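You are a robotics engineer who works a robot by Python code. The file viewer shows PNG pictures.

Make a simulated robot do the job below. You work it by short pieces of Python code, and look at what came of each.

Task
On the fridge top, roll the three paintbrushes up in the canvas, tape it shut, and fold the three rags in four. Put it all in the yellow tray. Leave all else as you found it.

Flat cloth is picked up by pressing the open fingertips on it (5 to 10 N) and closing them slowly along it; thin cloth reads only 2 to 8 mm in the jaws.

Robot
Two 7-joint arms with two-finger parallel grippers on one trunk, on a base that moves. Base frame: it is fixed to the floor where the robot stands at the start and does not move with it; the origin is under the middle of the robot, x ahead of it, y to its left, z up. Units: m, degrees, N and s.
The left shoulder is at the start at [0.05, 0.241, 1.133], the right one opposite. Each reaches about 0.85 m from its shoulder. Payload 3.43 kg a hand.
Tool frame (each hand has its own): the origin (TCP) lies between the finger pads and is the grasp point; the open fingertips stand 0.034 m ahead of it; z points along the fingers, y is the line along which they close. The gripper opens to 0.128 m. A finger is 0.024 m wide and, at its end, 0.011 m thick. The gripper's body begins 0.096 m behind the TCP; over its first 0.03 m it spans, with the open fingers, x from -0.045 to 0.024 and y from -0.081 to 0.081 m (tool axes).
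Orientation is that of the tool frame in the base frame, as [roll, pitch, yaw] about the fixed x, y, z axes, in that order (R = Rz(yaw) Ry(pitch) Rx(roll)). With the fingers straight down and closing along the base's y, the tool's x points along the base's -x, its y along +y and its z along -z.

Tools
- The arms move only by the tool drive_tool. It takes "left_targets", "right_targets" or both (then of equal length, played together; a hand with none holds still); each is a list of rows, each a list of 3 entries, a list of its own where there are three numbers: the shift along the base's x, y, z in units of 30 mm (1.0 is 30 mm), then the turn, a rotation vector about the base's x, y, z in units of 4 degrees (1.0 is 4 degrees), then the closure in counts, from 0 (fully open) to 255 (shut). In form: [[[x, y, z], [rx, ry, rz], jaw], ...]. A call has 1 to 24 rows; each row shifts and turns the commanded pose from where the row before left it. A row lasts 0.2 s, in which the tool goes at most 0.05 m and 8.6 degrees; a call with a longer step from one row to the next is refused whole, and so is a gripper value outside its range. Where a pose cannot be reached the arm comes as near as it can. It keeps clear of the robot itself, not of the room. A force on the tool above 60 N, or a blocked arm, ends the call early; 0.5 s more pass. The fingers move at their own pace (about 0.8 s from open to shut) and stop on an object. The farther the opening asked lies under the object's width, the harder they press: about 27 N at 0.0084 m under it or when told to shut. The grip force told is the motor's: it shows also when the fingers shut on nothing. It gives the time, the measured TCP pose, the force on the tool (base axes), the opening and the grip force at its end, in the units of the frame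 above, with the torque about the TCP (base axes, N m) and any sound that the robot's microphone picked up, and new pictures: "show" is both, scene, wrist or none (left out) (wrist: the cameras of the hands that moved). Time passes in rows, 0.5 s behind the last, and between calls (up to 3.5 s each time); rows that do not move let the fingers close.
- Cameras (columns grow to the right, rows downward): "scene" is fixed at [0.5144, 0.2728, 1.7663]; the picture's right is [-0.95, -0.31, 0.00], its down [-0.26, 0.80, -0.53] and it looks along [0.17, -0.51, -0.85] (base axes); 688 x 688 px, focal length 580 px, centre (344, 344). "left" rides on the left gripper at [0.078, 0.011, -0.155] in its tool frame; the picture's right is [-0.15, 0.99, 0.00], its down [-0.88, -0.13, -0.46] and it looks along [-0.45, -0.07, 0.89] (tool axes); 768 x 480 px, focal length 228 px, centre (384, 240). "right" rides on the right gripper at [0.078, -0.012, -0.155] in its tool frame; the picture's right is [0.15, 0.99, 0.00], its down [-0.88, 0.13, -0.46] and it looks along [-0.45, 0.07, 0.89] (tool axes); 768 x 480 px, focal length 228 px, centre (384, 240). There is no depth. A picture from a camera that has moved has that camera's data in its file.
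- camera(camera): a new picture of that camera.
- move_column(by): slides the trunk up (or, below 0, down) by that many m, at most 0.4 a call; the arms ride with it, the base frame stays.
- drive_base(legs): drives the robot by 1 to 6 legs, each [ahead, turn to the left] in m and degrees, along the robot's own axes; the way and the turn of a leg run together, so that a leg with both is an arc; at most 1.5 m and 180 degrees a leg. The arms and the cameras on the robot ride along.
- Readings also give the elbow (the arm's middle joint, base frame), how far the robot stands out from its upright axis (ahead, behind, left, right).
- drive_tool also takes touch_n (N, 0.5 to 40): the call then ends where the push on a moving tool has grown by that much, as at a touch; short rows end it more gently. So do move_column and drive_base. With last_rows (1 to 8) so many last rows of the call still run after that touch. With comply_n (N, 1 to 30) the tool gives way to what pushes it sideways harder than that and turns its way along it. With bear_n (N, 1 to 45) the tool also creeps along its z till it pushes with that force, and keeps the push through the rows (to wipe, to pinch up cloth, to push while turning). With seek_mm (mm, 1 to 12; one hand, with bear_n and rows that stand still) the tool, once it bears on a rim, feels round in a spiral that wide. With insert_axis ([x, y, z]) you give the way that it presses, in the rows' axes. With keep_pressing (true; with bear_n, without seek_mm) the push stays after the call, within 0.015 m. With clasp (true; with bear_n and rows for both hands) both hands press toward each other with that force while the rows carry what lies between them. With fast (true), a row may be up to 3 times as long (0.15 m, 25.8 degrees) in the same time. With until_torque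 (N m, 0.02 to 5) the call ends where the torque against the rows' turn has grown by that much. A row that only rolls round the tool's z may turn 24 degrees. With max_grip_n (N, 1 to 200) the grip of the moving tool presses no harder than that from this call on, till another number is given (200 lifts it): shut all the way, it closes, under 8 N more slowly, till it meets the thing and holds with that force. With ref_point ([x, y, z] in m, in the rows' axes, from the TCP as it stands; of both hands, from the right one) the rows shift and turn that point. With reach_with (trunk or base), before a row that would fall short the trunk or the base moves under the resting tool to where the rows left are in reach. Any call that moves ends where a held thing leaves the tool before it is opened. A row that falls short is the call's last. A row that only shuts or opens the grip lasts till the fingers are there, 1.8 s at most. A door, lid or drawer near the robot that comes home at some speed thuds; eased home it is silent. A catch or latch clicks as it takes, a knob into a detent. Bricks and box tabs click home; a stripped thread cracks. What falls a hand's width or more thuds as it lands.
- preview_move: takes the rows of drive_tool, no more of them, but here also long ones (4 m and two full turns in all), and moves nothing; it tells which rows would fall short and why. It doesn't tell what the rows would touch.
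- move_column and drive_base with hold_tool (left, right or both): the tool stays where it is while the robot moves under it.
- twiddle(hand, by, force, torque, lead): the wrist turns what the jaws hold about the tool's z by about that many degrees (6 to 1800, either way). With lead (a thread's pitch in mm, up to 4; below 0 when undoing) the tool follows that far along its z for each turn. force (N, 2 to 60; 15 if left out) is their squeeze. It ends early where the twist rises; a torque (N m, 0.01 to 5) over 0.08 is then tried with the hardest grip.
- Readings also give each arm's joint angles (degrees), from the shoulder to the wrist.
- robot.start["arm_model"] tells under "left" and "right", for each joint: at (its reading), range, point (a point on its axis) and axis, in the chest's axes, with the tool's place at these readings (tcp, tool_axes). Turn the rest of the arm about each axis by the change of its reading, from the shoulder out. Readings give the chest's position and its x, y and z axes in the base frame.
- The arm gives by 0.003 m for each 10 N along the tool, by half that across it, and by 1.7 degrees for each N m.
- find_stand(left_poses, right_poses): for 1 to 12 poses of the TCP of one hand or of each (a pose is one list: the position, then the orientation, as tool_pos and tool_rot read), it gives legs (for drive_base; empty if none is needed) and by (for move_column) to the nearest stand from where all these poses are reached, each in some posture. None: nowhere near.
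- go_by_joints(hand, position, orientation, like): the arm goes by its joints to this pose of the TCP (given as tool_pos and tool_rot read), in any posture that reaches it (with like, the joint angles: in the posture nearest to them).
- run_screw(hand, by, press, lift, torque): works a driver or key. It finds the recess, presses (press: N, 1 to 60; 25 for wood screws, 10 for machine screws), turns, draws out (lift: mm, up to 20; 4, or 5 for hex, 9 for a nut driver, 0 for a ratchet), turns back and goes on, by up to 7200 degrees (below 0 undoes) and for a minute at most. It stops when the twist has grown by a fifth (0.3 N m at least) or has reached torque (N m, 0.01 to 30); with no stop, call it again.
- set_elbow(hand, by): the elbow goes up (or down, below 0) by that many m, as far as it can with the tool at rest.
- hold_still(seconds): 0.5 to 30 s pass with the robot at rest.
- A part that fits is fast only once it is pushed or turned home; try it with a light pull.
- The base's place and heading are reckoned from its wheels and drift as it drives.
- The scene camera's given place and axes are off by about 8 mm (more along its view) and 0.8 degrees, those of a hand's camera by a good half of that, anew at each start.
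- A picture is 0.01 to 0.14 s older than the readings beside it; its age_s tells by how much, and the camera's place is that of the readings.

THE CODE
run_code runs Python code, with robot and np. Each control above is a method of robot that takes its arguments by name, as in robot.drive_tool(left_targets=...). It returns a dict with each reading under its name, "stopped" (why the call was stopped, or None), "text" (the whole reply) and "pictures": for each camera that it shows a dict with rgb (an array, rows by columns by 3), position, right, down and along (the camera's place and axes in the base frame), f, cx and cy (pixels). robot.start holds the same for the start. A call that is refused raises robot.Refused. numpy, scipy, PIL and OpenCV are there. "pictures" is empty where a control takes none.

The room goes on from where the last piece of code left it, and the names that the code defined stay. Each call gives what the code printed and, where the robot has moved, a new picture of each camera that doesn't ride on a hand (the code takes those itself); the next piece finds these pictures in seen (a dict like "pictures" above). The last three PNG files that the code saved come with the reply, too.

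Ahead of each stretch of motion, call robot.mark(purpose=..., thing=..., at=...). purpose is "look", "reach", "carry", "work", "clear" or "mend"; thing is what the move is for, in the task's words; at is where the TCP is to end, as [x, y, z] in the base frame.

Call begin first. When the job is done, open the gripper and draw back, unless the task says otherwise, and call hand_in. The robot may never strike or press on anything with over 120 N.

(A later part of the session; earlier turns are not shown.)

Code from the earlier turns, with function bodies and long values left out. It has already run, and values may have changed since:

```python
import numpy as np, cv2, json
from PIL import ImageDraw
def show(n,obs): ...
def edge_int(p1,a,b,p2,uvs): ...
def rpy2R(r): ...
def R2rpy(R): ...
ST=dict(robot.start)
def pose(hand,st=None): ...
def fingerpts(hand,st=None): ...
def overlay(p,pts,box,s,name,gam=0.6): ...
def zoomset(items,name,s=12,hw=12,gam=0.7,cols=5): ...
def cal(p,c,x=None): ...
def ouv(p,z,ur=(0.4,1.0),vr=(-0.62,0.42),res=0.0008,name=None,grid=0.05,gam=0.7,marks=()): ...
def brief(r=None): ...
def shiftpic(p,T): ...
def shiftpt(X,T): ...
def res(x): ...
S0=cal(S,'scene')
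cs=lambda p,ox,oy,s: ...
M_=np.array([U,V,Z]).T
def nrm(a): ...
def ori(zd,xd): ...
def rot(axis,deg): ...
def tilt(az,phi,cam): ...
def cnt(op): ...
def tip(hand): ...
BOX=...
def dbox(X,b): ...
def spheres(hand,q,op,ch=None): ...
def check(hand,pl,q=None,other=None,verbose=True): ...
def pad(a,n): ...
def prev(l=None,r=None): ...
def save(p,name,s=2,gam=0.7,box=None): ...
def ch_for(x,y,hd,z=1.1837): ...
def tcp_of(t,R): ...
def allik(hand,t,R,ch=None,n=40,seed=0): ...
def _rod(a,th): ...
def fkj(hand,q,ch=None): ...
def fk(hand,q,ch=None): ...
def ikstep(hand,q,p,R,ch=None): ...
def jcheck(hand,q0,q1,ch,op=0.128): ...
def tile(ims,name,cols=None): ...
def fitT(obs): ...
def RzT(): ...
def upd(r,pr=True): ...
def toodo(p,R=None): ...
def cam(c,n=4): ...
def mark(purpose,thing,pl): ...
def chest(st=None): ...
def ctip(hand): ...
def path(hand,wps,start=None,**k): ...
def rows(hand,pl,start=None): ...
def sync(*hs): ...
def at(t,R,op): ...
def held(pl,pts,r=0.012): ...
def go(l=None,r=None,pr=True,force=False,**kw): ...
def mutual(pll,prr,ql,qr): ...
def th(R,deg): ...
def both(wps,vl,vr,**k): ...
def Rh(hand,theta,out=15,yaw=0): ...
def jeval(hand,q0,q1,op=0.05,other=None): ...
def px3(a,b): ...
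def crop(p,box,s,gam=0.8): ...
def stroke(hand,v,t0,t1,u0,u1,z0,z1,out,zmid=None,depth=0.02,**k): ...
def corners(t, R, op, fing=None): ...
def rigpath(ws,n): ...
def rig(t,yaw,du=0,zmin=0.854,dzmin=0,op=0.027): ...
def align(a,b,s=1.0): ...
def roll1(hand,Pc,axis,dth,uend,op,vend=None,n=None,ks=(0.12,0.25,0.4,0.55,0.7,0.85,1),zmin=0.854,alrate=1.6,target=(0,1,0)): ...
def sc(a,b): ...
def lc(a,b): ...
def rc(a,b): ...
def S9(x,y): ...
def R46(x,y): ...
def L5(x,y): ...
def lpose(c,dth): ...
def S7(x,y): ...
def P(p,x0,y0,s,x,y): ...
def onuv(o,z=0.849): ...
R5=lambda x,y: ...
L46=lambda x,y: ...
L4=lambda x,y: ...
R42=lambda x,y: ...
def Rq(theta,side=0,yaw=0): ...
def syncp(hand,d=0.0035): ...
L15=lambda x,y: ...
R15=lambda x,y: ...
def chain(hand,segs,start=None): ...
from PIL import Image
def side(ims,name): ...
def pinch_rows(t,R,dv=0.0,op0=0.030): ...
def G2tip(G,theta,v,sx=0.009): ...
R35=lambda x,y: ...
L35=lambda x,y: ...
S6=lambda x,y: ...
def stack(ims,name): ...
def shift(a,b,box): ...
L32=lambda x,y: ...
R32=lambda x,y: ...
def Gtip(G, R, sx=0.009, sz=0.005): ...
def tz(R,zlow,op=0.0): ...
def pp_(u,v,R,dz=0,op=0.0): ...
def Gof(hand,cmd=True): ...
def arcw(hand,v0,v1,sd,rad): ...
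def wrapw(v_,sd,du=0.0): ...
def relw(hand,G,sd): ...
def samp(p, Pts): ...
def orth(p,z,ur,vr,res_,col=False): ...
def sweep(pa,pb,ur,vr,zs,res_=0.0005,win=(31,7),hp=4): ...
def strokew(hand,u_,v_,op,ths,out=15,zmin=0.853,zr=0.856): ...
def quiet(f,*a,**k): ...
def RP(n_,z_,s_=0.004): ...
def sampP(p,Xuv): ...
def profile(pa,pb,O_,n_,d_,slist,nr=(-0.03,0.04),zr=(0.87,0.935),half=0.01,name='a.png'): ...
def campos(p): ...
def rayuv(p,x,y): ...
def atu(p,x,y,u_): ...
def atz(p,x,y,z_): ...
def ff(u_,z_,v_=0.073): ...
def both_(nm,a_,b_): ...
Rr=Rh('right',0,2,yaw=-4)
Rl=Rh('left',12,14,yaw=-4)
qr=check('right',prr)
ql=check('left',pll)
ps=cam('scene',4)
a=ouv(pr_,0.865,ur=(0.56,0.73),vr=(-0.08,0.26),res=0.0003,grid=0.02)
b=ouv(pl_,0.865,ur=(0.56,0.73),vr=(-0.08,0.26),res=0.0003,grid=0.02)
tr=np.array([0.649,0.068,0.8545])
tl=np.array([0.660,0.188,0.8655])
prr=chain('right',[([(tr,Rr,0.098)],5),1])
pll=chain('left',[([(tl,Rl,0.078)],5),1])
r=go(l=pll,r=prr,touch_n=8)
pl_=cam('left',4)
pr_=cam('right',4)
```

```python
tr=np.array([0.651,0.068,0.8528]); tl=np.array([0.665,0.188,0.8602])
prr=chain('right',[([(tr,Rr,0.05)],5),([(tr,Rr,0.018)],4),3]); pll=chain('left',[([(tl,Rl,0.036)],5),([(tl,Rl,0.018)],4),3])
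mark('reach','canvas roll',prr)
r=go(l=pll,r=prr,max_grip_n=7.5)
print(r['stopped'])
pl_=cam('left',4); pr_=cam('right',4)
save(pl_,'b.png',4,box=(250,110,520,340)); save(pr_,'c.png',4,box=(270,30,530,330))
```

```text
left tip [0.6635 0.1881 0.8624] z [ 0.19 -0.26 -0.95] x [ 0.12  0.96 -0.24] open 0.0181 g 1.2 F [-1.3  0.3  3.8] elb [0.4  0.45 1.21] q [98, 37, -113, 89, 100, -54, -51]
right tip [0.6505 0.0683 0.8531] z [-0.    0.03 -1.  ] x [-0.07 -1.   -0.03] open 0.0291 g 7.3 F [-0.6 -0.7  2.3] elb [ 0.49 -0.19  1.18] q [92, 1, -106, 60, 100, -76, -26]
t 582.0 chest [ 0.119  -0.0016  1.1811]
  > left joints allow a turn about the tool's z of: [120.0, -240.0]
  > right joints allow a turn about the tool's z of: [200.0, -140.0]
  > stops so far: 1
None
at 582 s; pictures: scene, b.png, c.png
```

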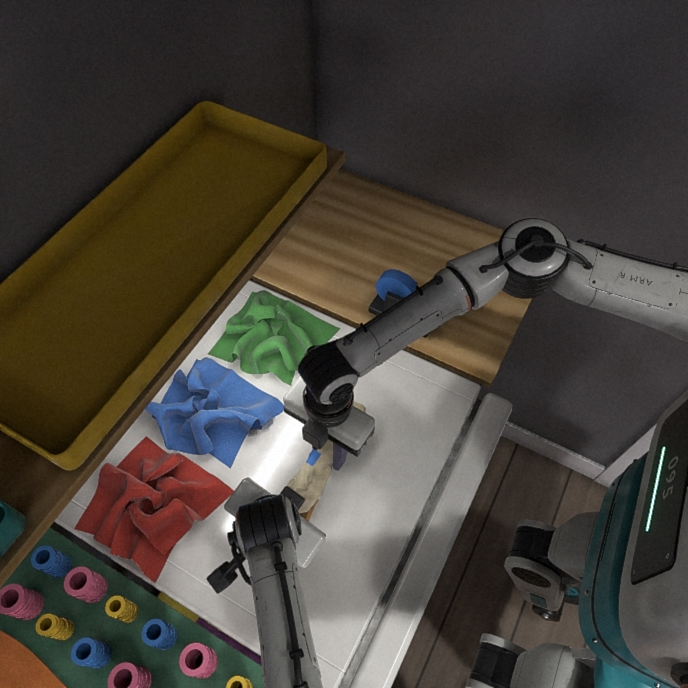

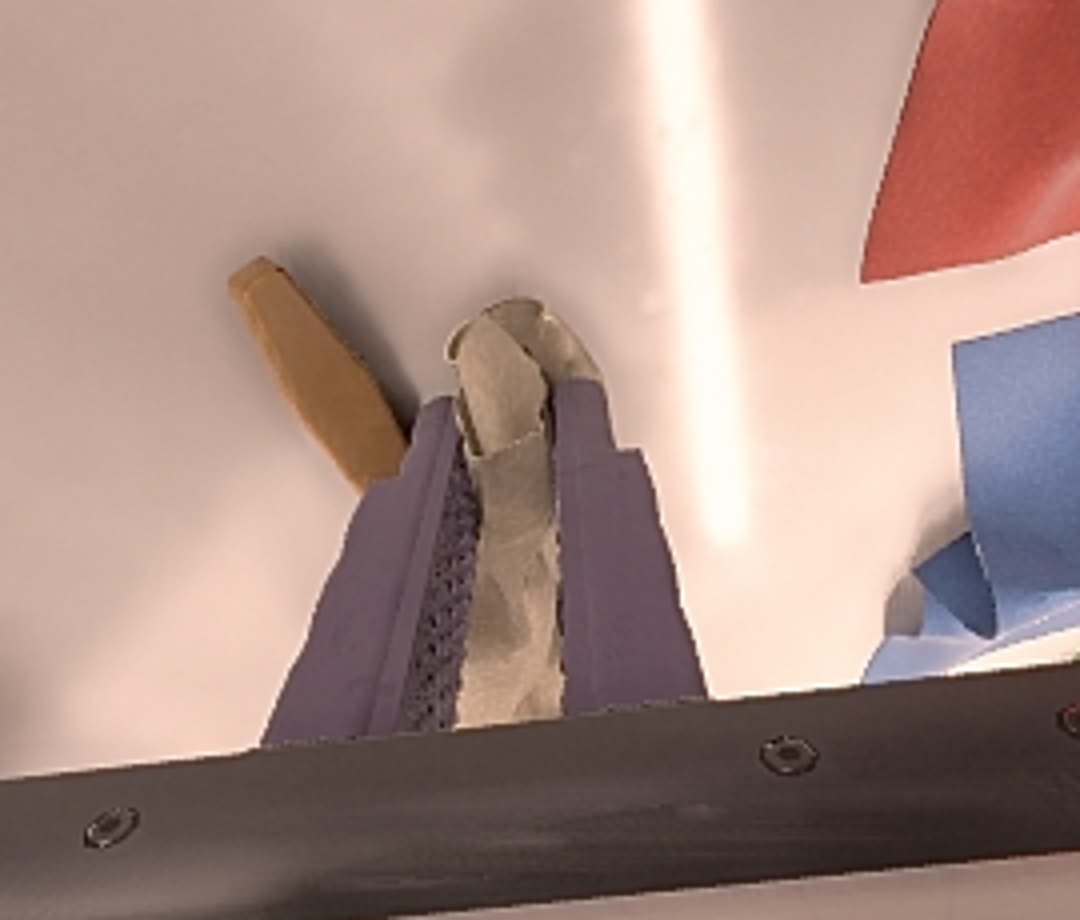

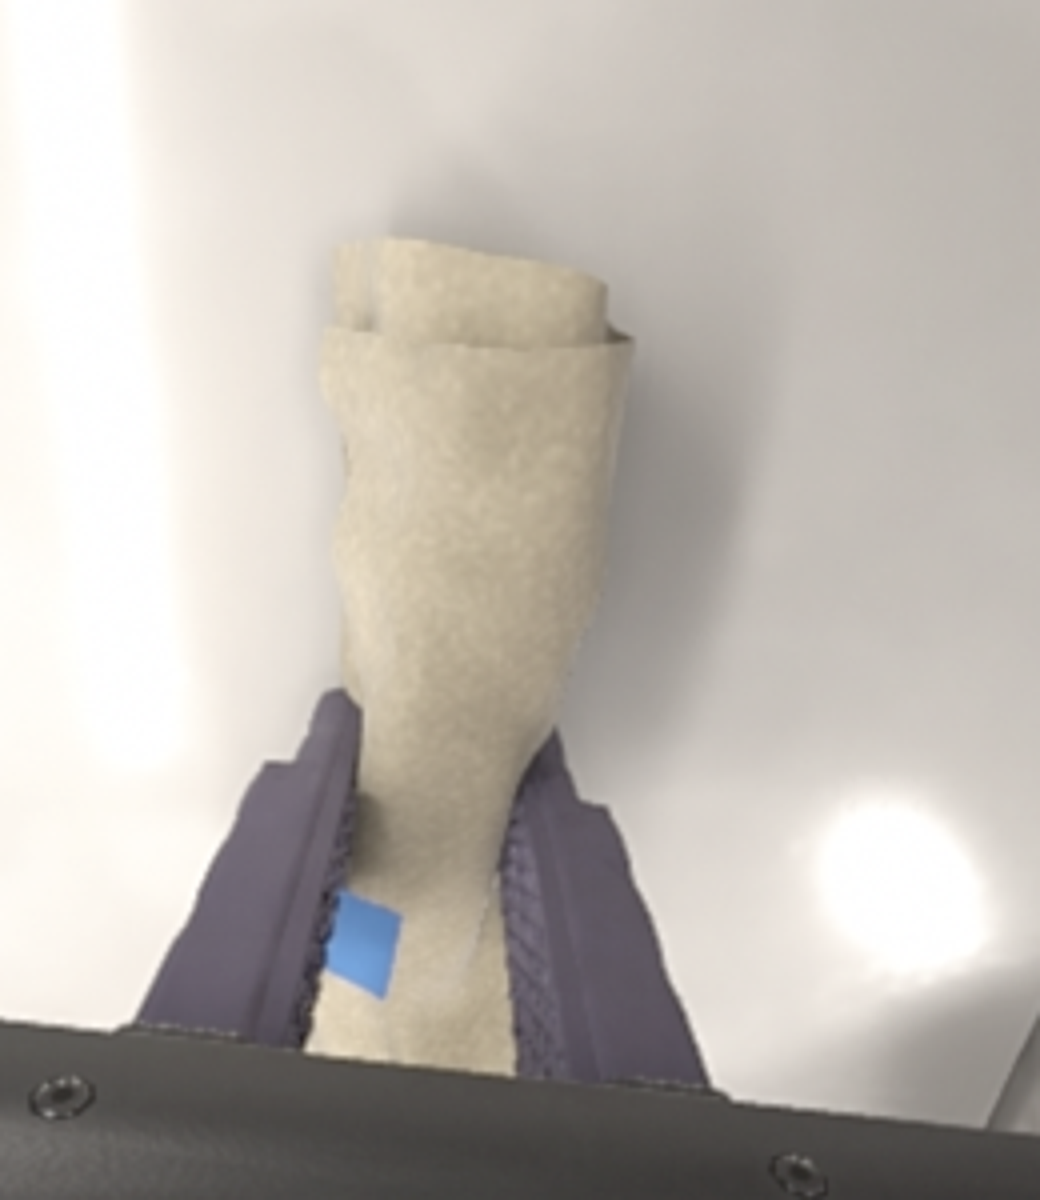

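```python
ps=cam('scene',8)
a=ouv(ps,0.860,ur=(0.56,0.73),vr=(-0.08,0.26),res=0.0003,grid=0.02); b=ouv(pl_,0.860,ur=(0.56,0.73),vr=(-0.08,0.26),res=0.0003,grid=0.02)
stack([a,b],'a.png')
crop(ps,(270,390,390,550),8).save('b.png')
crop(pl_,(290,150,440,310),8).save('c.png')
print(ST['text'])
```

```text
clock: 0.0
left_tool_pos: [0.3723, -0.0186, 1.1597]
left_tool_rot: [-179.9, -0.2, -179.8]
left_force: [0.0, 0.0, 0.0]
left_moment: [0.0, 0.0, 0.0]
left_opening: 0.1279
left_grasp_force: 0.2
left_joint angles: [133.7, 7.5, -96.1, 80.9, -47.1, 96.9, -106.1]
left_elbow: [0.276, 0.262, 1.346]
right_tool_pos: [0.3316, -0.4131, 1.1866]
right_tool_rot: [-180.0, 0.0, -180.0]
right_force: [0.0, 0.0, 0.0]
right_moment: [0.0, 0.0, 0.0]
right_opening: 0.1279
right_grasp_force: 0.1
right_joint angles: [7.0, 134.3, 10.9, 95.8, 136.7, -100.6, 12.0]
right_elbow: [0.043, -0.46, 1.353]
trunk travel left (down, up): [-0.305, 0.096]
robot x, y, heading: [0.0001, 0.0011, 0.0]
stands out: [0.42, 0.28, 0.32, 0.53]
chest position: [0.0, -0.0, 1.1334]
chest axes: [[1.0, 0.0, 0.0], [0.0, 1.0, 0.0], [0.0, 0.0, 1.0]]
at 583 s; pictures: a.png, b.png, c.png
```

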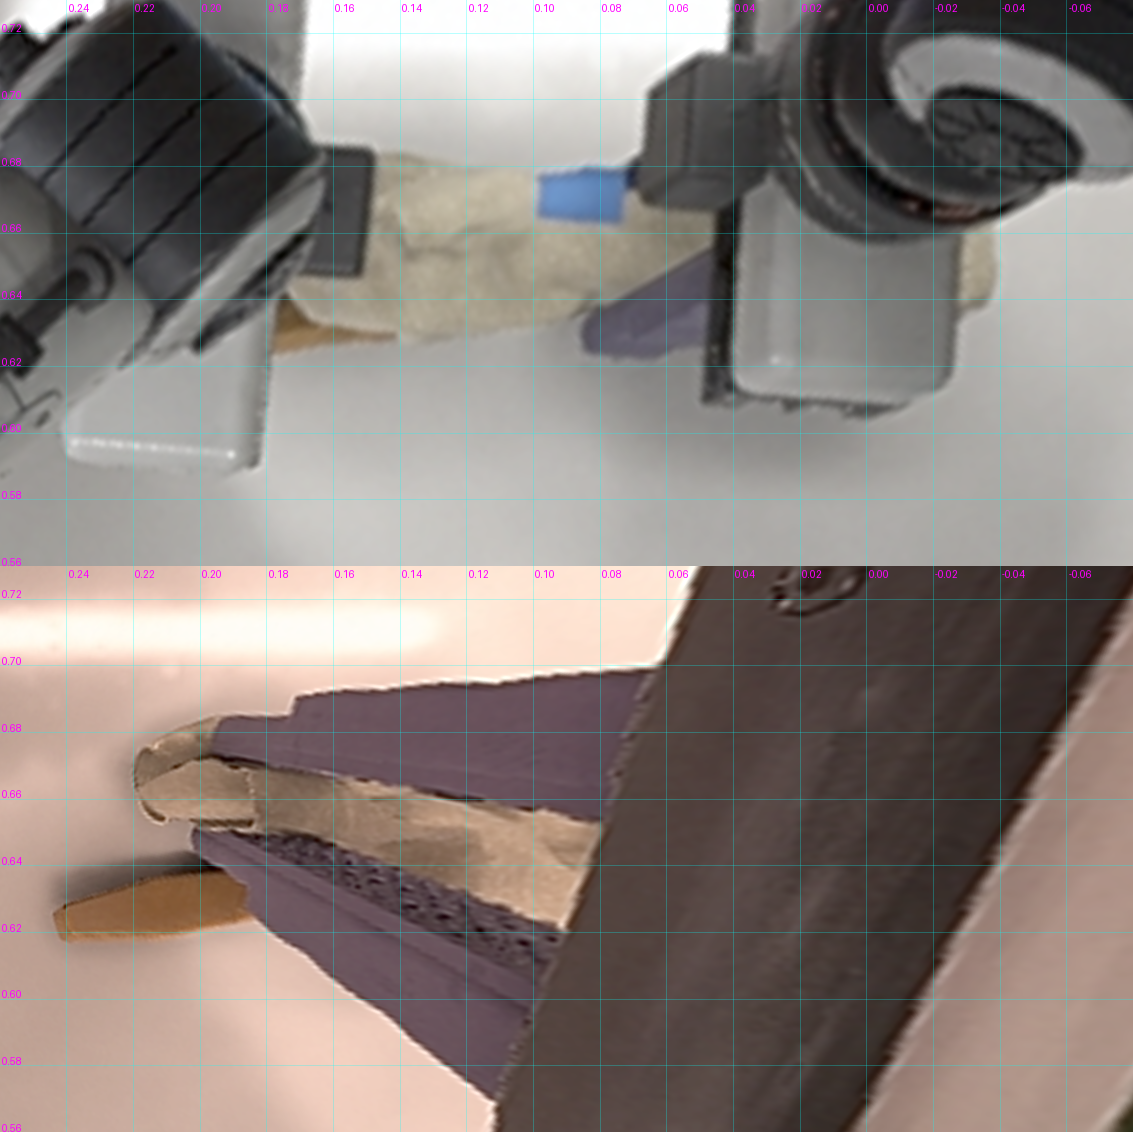

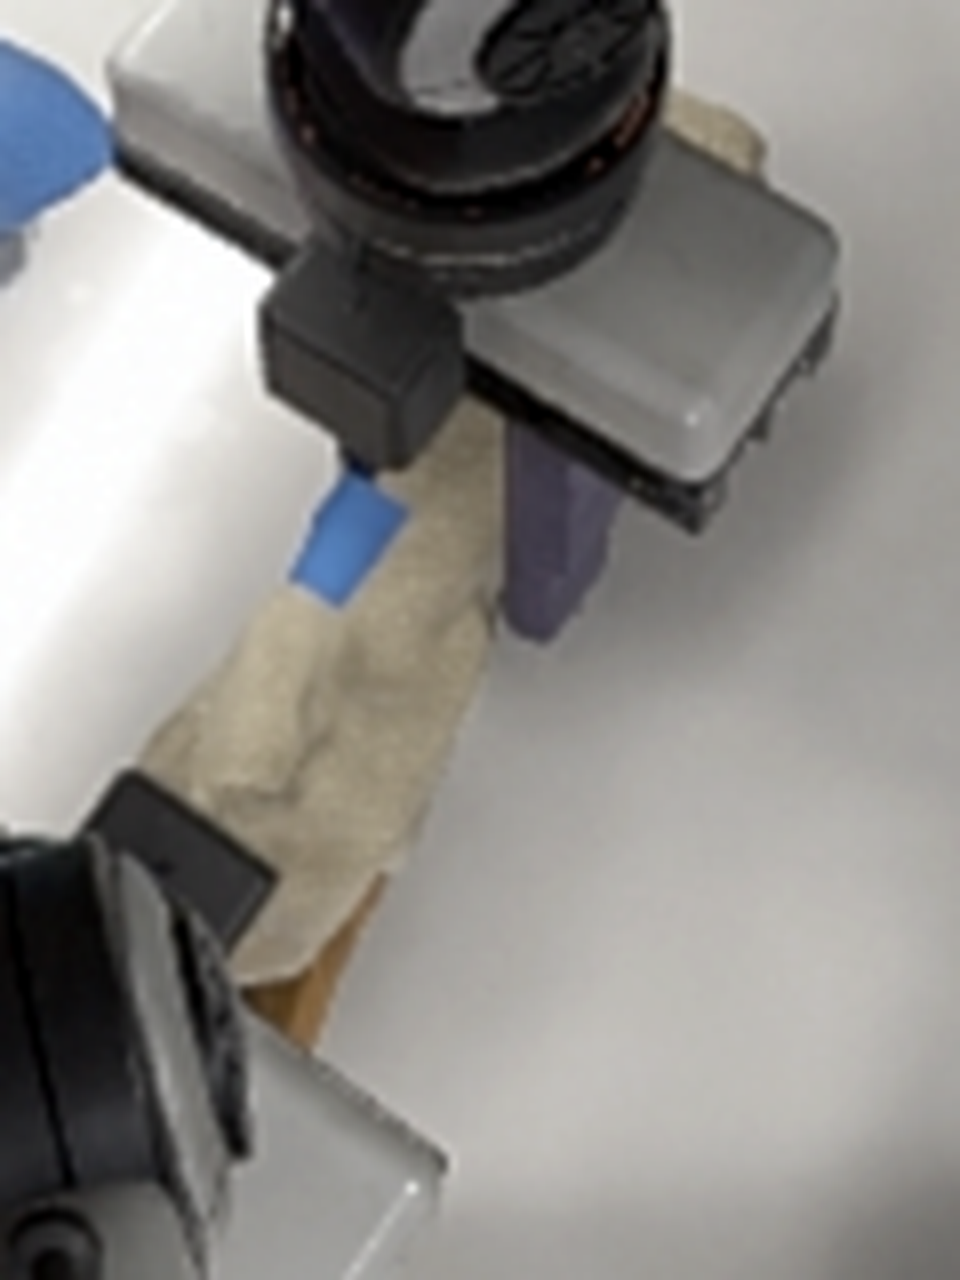

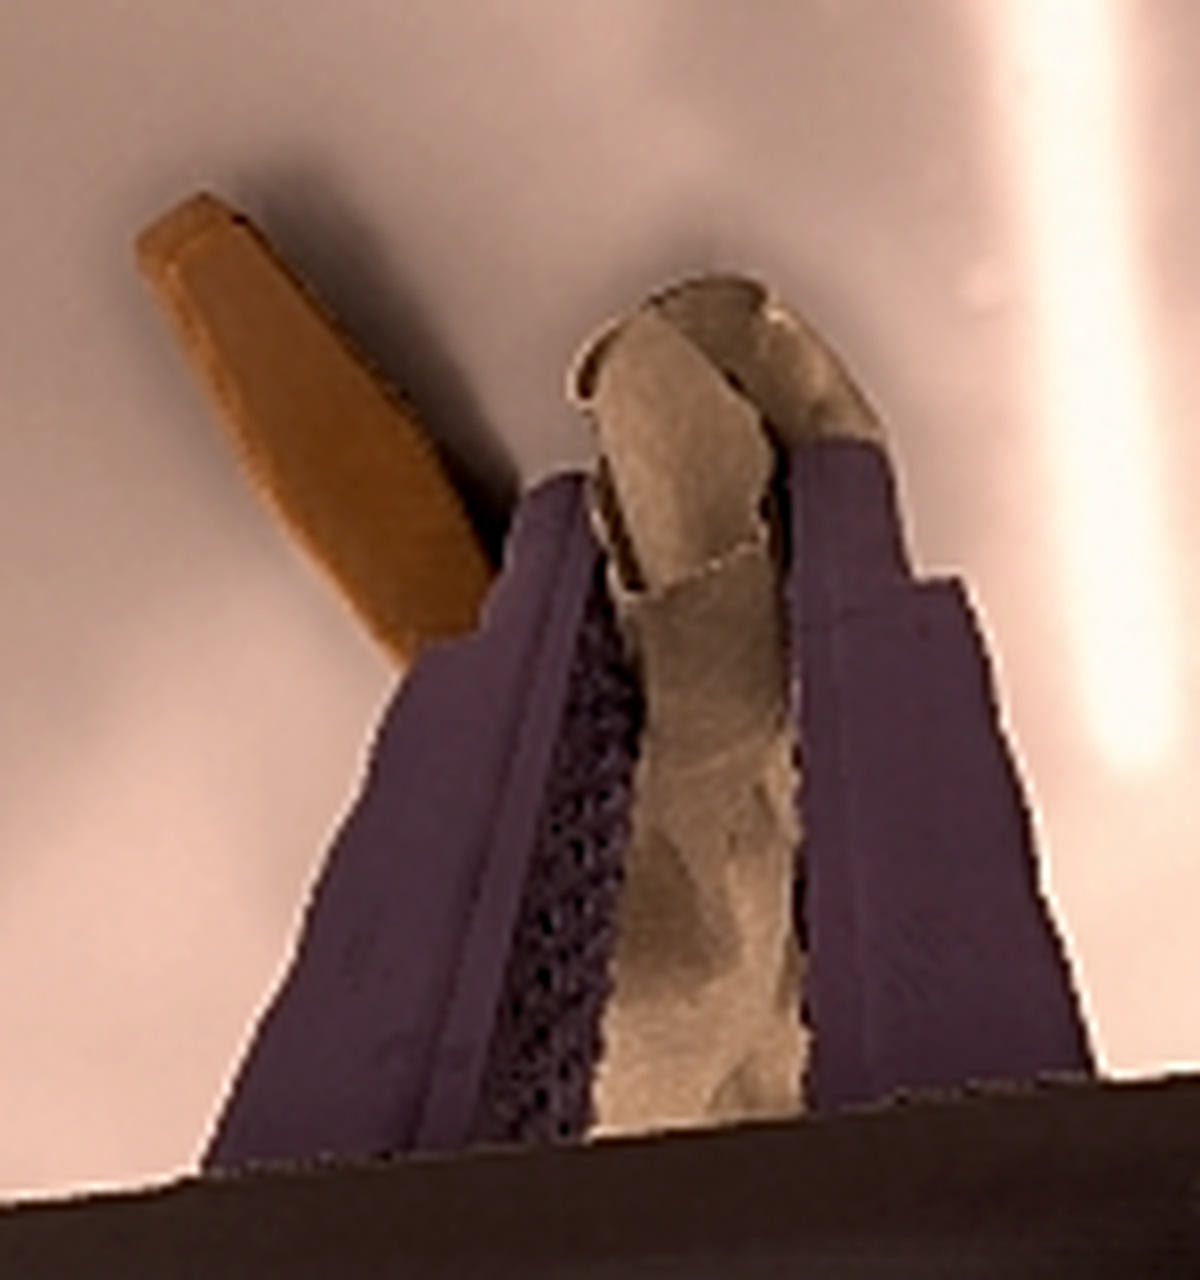

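```python
import os,glob
pics={k:v for k,v in globals().items() if isinstance(v,dict) and 'rgb' in v}
print([(k,v['rgb'].shape[1]) for k,v in pics.items()])
print(sorted([(os.path.getmtime(f),f) for f in glob.glob('*.png')])[-60:])
p0=robot.start['pictures']['scene']
crop(p0,(230,180,560,600),3).save('a.png')
```

```text
[('S', 688), ('L', 768), ('pic', 768), ('S0', 688), ('L0', 768), ('L1', 768), ('S2', 688), ('L2', 768), ('R2', 768), ('L2c', 768), ('R2c', 768), ('pr_', 768), ('L3', 768), ('R3', 768), ('S3', 688), ('Sx', 688), ('Lx', 768), ('Rx', 768), ('p0', 688), ('pl2', 768), ('R4', 768), ('ps', 688), ('pL', 768), ('pR', 768), ('pl_', 768), ('pl_A', 768), ('pr_A', 768), ('ps_A', 688), ('pl8', 768), ('pr8', 768), ('pr_prev', 768), ('plA', 768), ('plB', 768), ('plC', 768), ('prA', 768)]
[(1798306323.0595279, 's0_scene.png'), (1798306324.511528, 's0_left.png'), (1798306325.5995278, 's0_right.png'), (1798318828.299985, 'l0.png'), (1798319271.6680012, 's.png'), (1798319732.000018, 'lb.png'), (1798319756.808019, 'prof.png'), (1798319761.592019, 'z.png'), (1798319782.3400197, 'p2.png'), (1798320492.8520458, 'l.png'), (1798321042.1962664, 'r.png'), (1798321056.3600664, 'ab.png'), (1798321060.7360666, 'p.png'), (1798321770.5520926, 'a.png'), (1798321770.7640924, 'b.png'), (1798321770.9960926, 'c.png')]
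at 583 s; pictures: a.png
```

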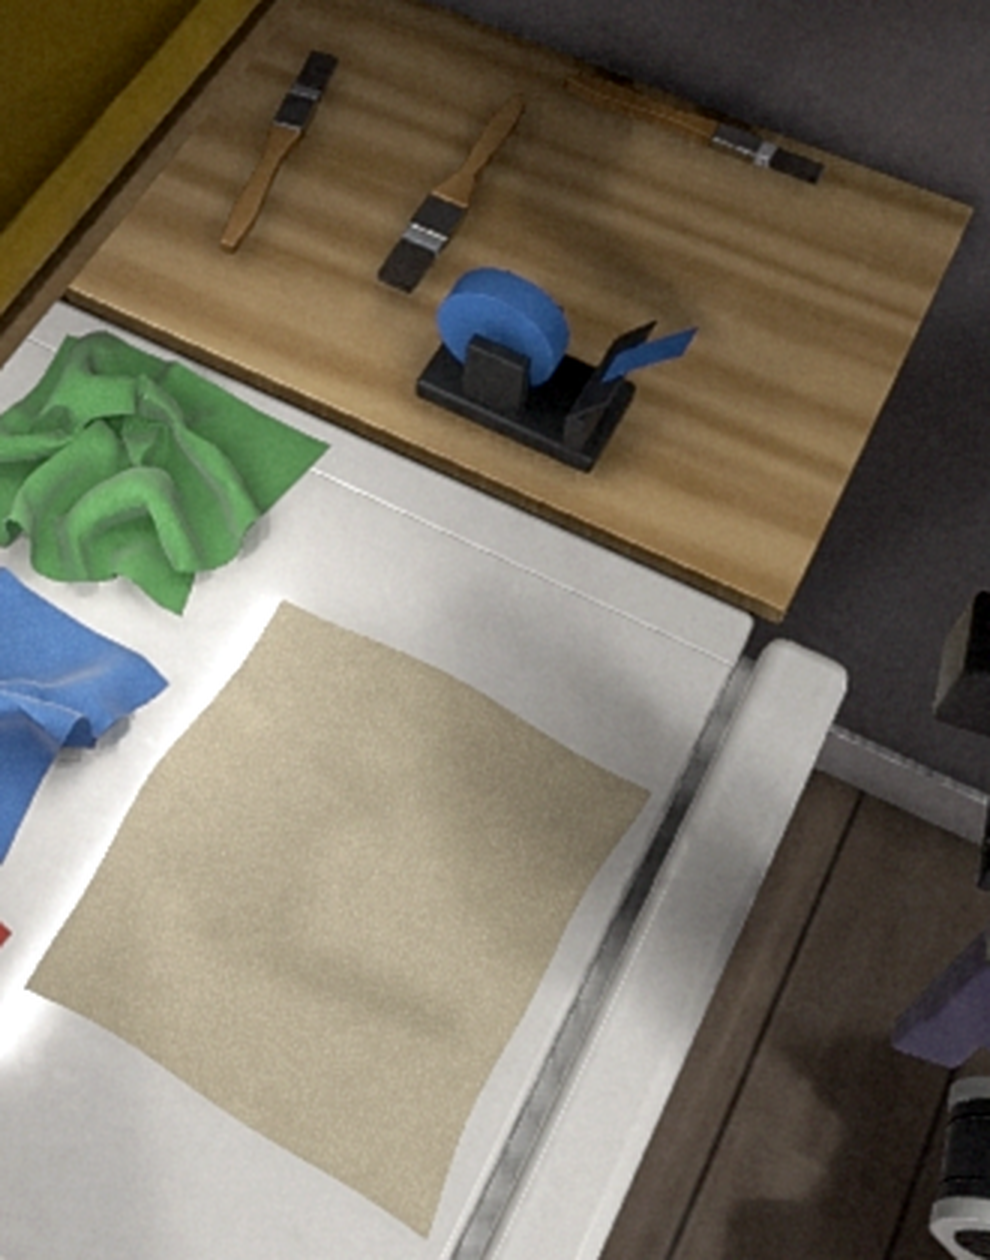

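```python
names=['S2','S3','Sx','Lx','Rx','pl2','R4','pL','pR','pl_A','pr_A','ps_A','pl8','pr8','pr_prev','plA','plB','plC','prA','pic']
ims=[]
for k in names:
    im=ouv(globals()[k],0.86,ur=(0.46,0.76),vr=(-0.12,0.28),res=0.001,grid=0.05); ImageDraw.Draw(im).text((150,285),k,fill=(255,0,0)); ims.append(im)
o_=Image.new('RGB',(400*5,300*4))
for i,im in enumerate(ims): o_.paste(im,((i%5)*400,(i//5)*300))
o_.resize((1980,1188)).save('a.png')
ouv(cal(S0,'scene') if 'cal' not in S0 else S0,0.85,ur=(0.5,1.0),vr=(-0.58,-0.18),res=0.0004,name='b.png')
```

```text
at 583 s; pictures: a.png, b.png
```

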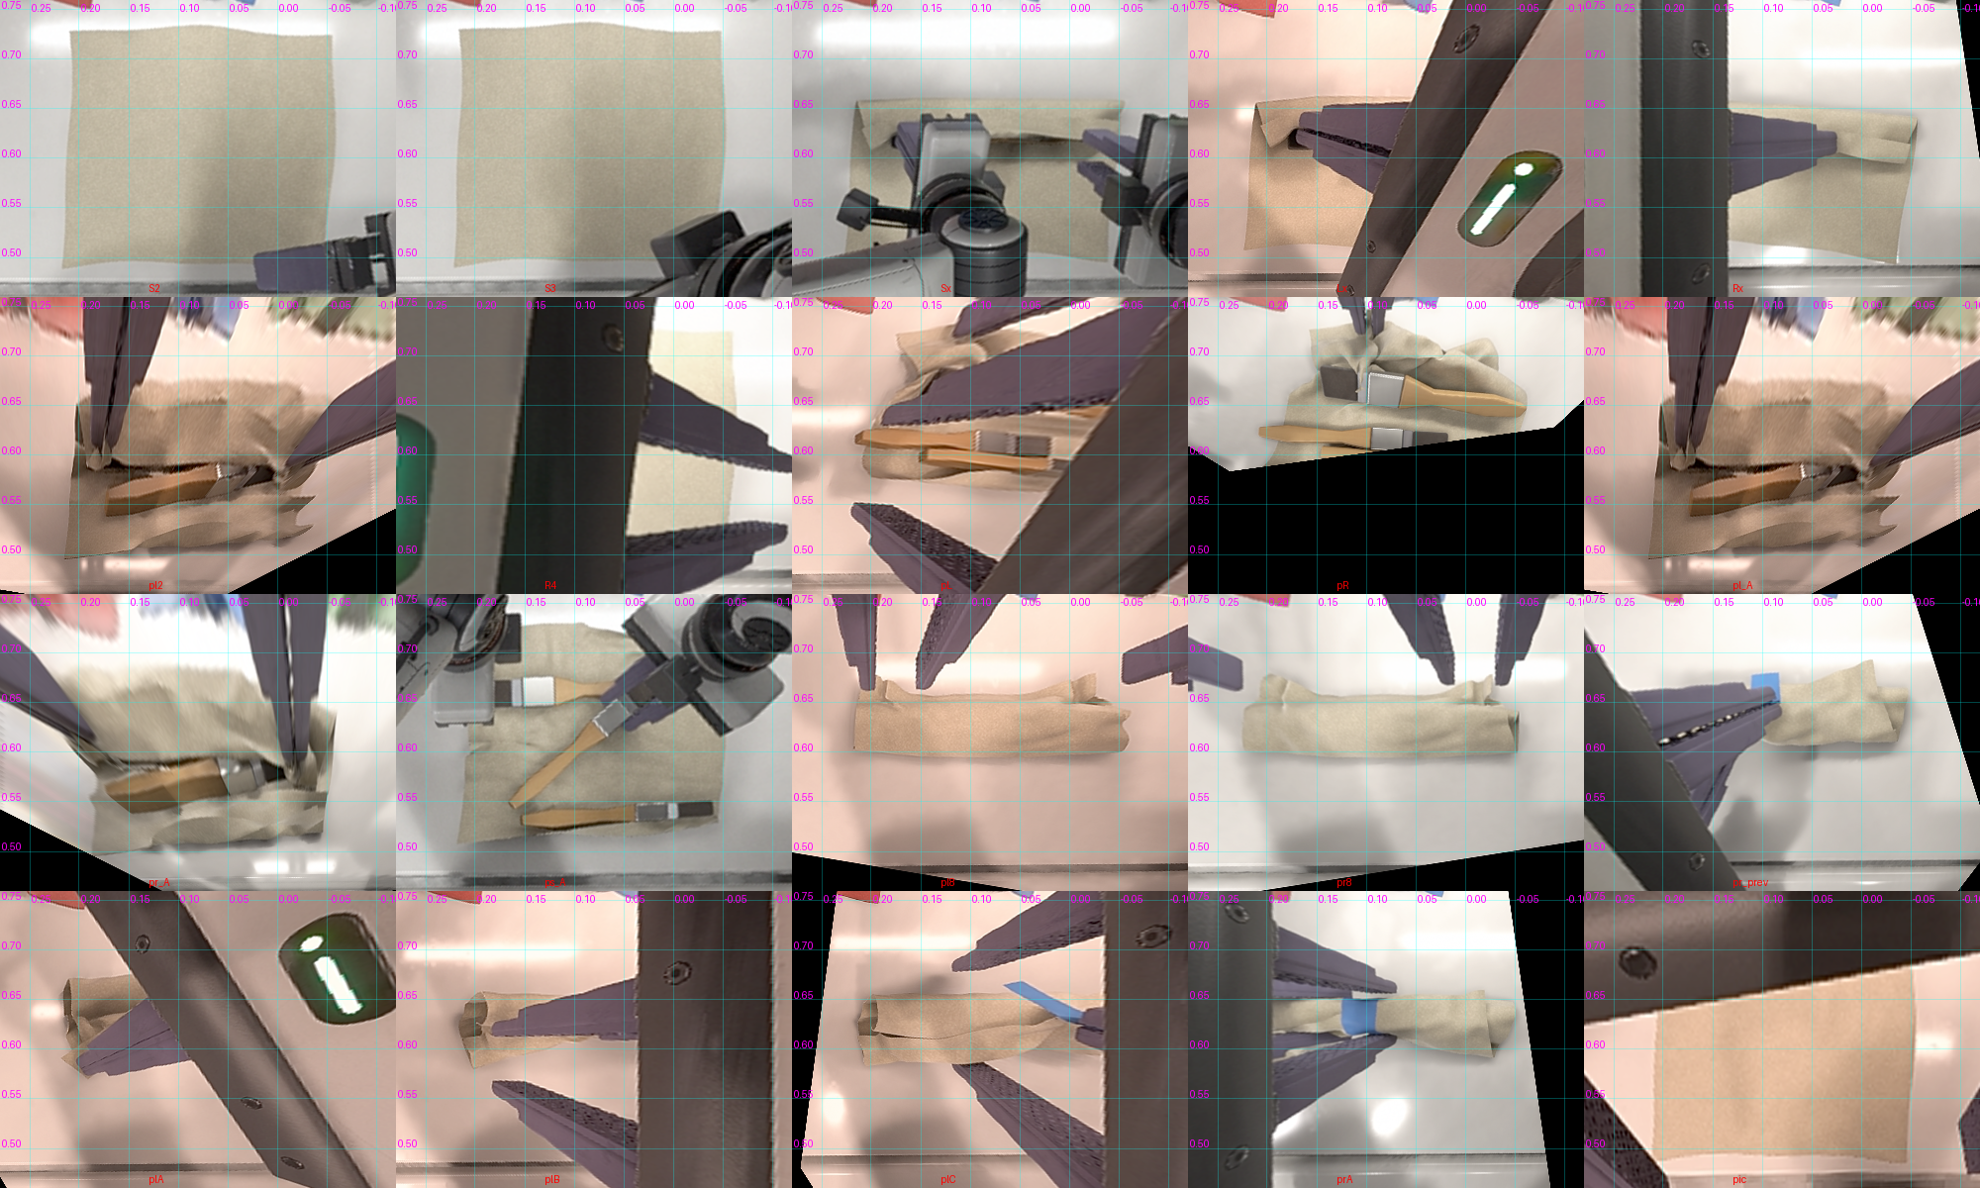

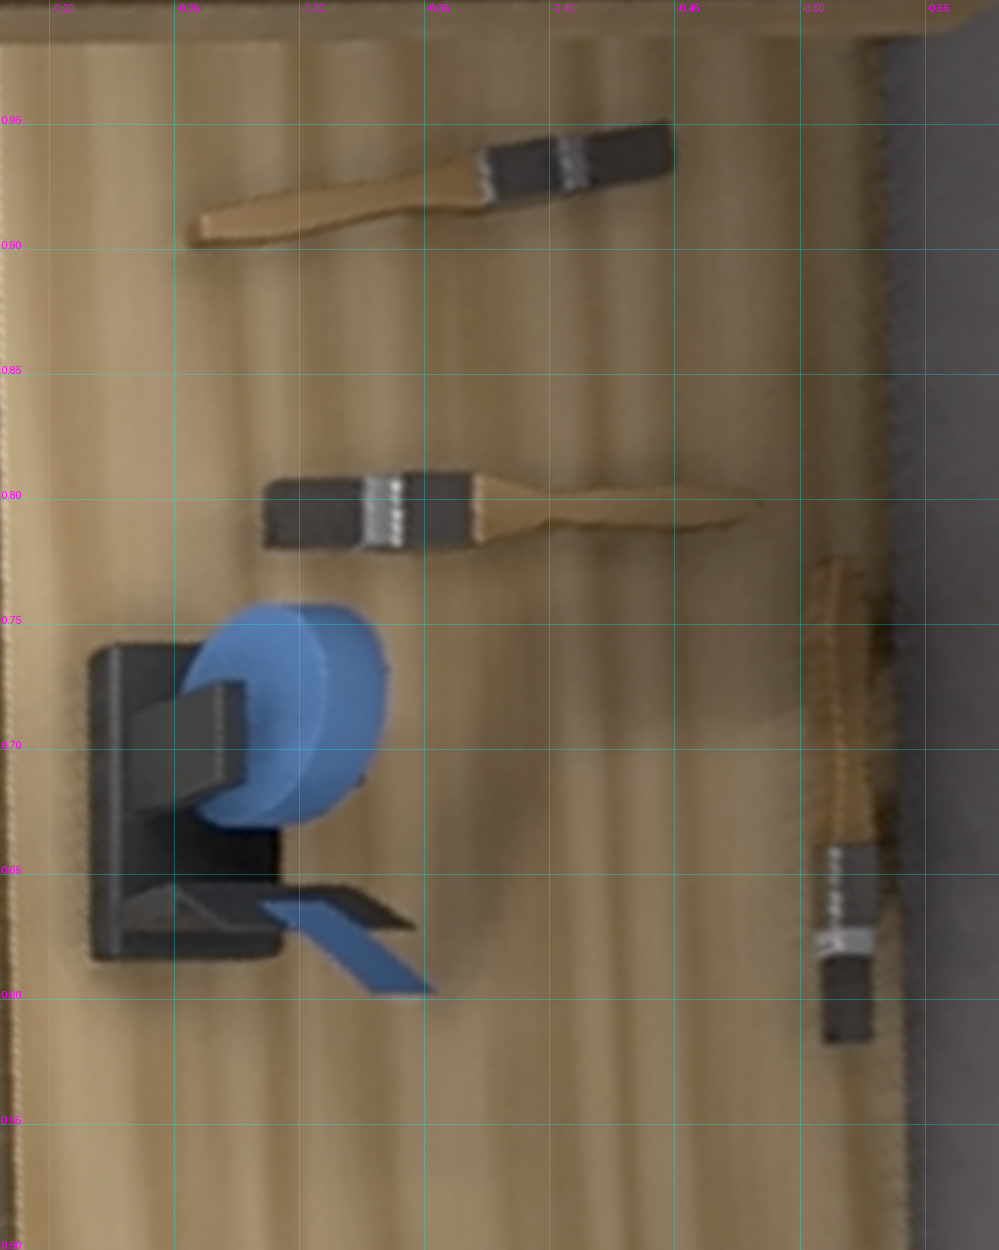

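```python
sync('left'); t0,R0=ctip('left')
R1=Rh('left',20,22,yaw=0)
pll=chain('left',[([(t0+[0.005,0,0.002],R0,0.030)],2),2,([(t0+[0.004,0.006,0.035],R0,0.032),(np.array([0.615,0.255,0.905]),R1,0.07)],8)])
ql=check('left',pll)
mark('mend','paintbrush',pll)
r=go(l=pll)
ps=cam('scene',8); pl_=cam('left',6); pr_=cam('right',6)
a=ouv(ps,0.860,ur=(0.56,0.73),vr=(-0.08,0.28),res=0.0003,grid=0.02); b=ouv(pl_,0.860,ur=(0.56,0.73),vr=(-0.08,0.28),res=0.0003,grid=0.02)
stack([a,b],'a.png')
crop(ps,(240,400,380,580),7).save('b.png')
crop(pl_,(300,140,480,310),7).save('c.png')
```

```text
left 12 rows err 0.0002 q_end [102, 62, -113, 108, 97, -48, -54] elb [0.3  0.54 1.21] wrist [0.53 0.36 1.14]
   near: {'roll': (0.029, 'fing', 0)}
left tip [0.6153 0.2548 0.9033] z [ 0.32 -0.37 -0.87] x [ 0.13  0.93 -0.35] open 0.0702 g 0.0 F [-0.2  1.   1.6] elb [0.3  0.54 1.21] q [102, 62, -112, 108, 96, -48, -54]
right tip [0.6505 0.0681 0.853 ] z [-0.    0.03 -1.  ] x [-0.07 -1.   -0.03] open 0.0283 g 6.1 F [-0.6 -1.1  2.3] elb [ 0.49 -0.19  1.18] q [92, 1, -106, 60, 100, -76, -26]
t 586.3 chest [ 0.1193 -0.0016  1.1814]
  > left joints allow a turn about the tool's z of: [120.0, -230.0]
  > stops so far: 1
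at 586 s; pictures: scene, a.png, b.png, c.png
```

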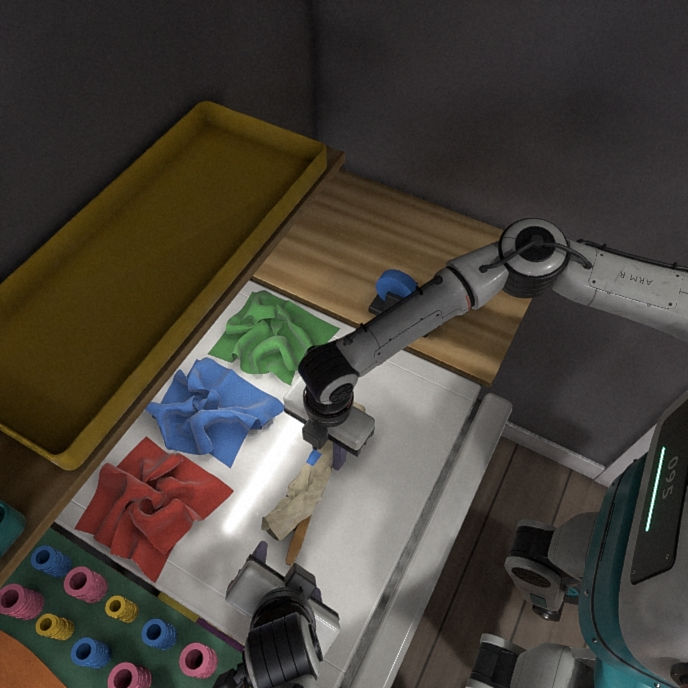

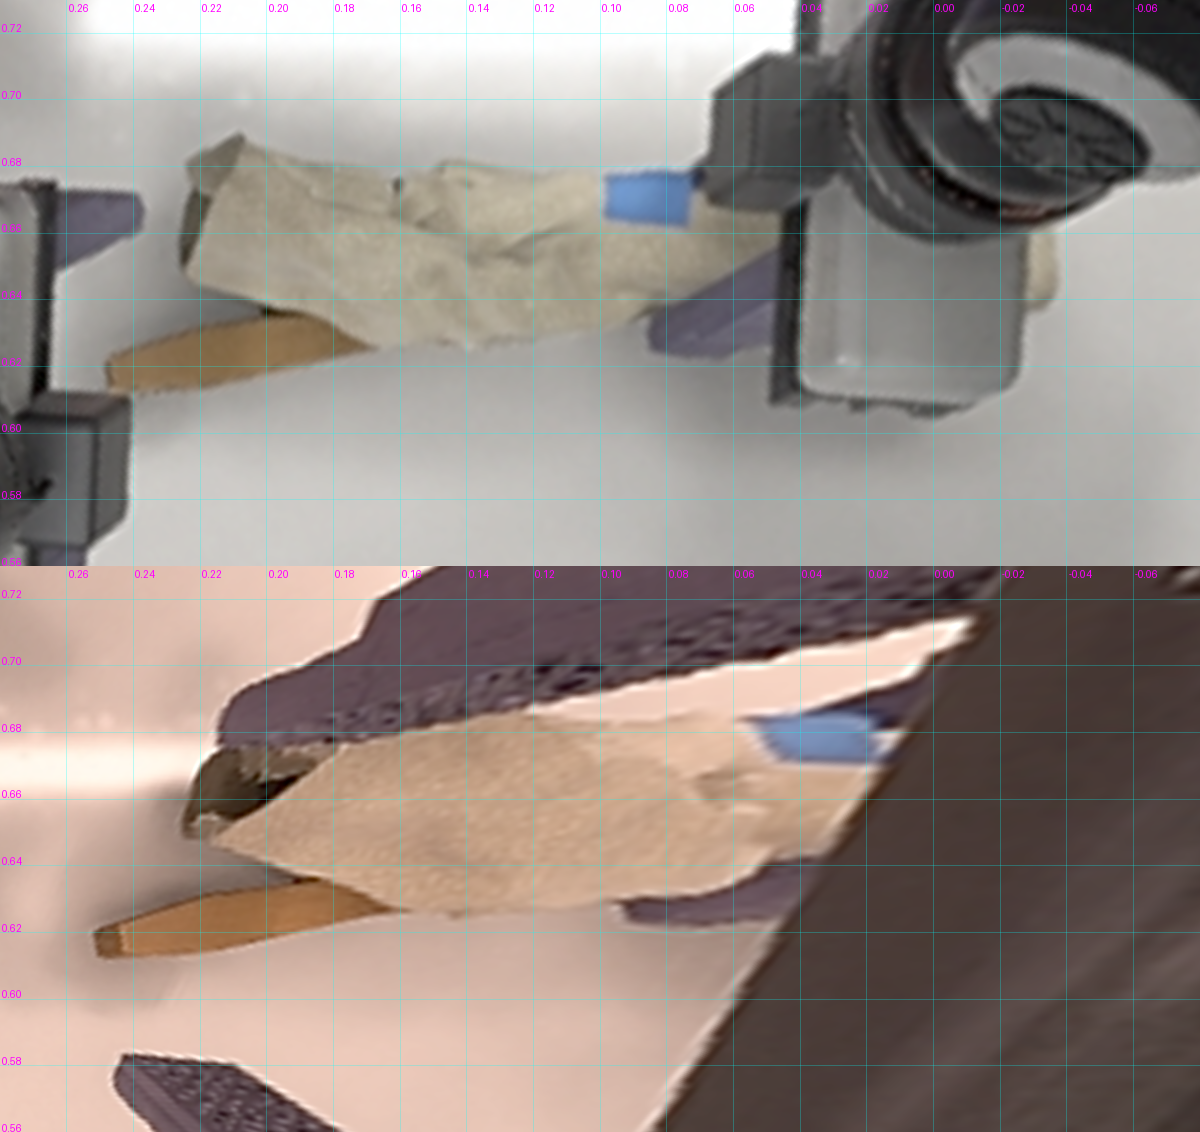

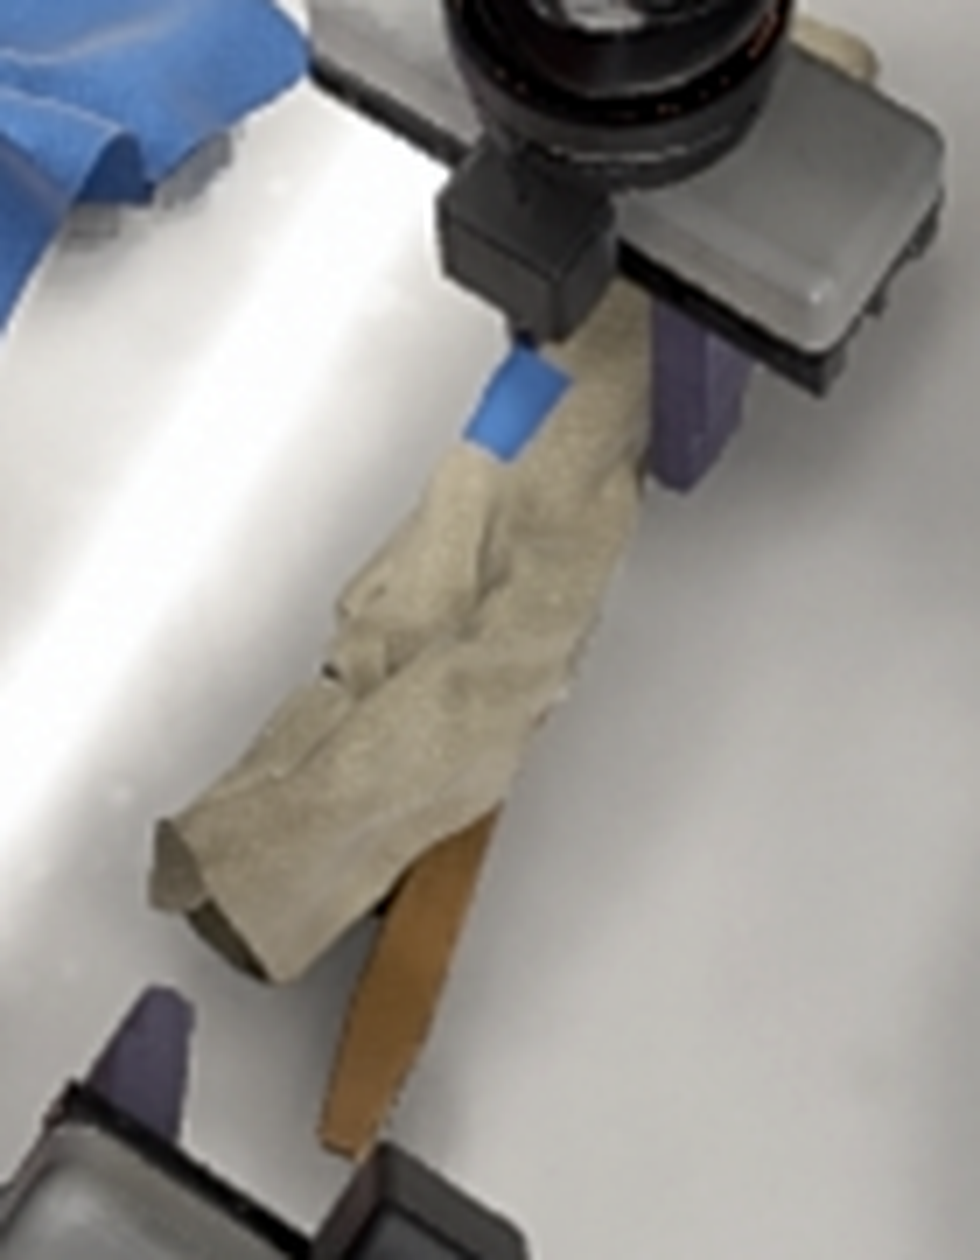

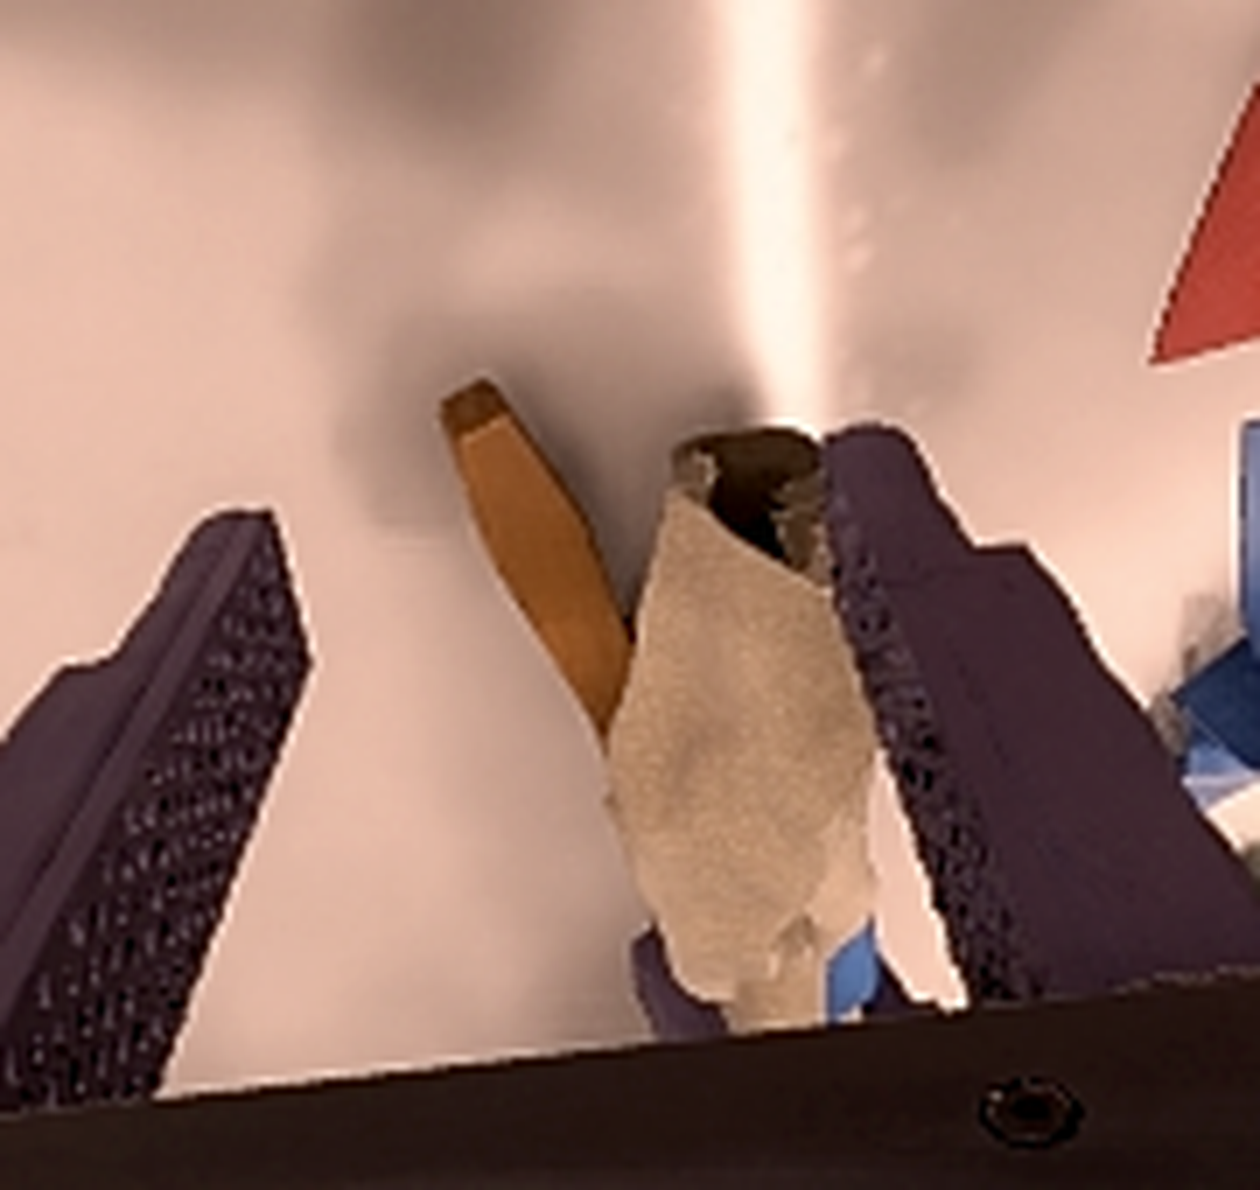

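```python
t0,R0=ctip('right')
prr=chain('right',[([(t0+[0,0,0.001],R0,0.085)],4),1])
mark('mend','canvas roll',prr)
r=go(r=prr)
ps=cam('scene',8); pl_=cam('left',6); pr_=cam('right',6)
a=ouv(ps,0.860,ur=(0.57,0.72),vr=(-0.08,0.28),res=0.0003,grid=0.02); b=ouv(pl_,0.860,ur=(0.57,0.72),vr=(-0.08,0.28),res=0.0003,grid=0.02); c=ouv(pr_,0.860,ur=(0.57,0.72),vr=(-0.08,0.28),res=0.0003,grid=0.02)
stack([a,b,c],'a.png')
crop(ps,(240,400,380,580),7).save('b.png')
side([crop(pl_,(320,170,460,310),6),crop(pr_,(320,50,470,310),5)],'c.png')
```

```text
left tip [0.6153 0.2548 0.9037] z [ 0.32 -0.37 -0.87] x [ 0.13  0.93 -0.35] open 0.0702 g 0.0 F [-1.   0.5  1.8] elb [0.3  0.54 1.21] q [102, 62, -112, 108, 96, -48, -54]
right tip [0.6505 0.0683 0.8542] z [-0.    0.03 -1.  ] x [-0.07 -1.   -0.03] open 0.0853 g 0.0 F [-0.8 -0.2  1.9] elb [ 0.49 -0.19  1.19] q [92, 1, -106, 60, 100, -76, -26]
t 588.0 chest [ 0.1193 -0.0015  1.1814]
  > right joints allow a turn about the tool's z of: [200.0, -140.0]
  > stops so far: 1
at 588 s; pictures: scene, a.png, b.png, c.png
```

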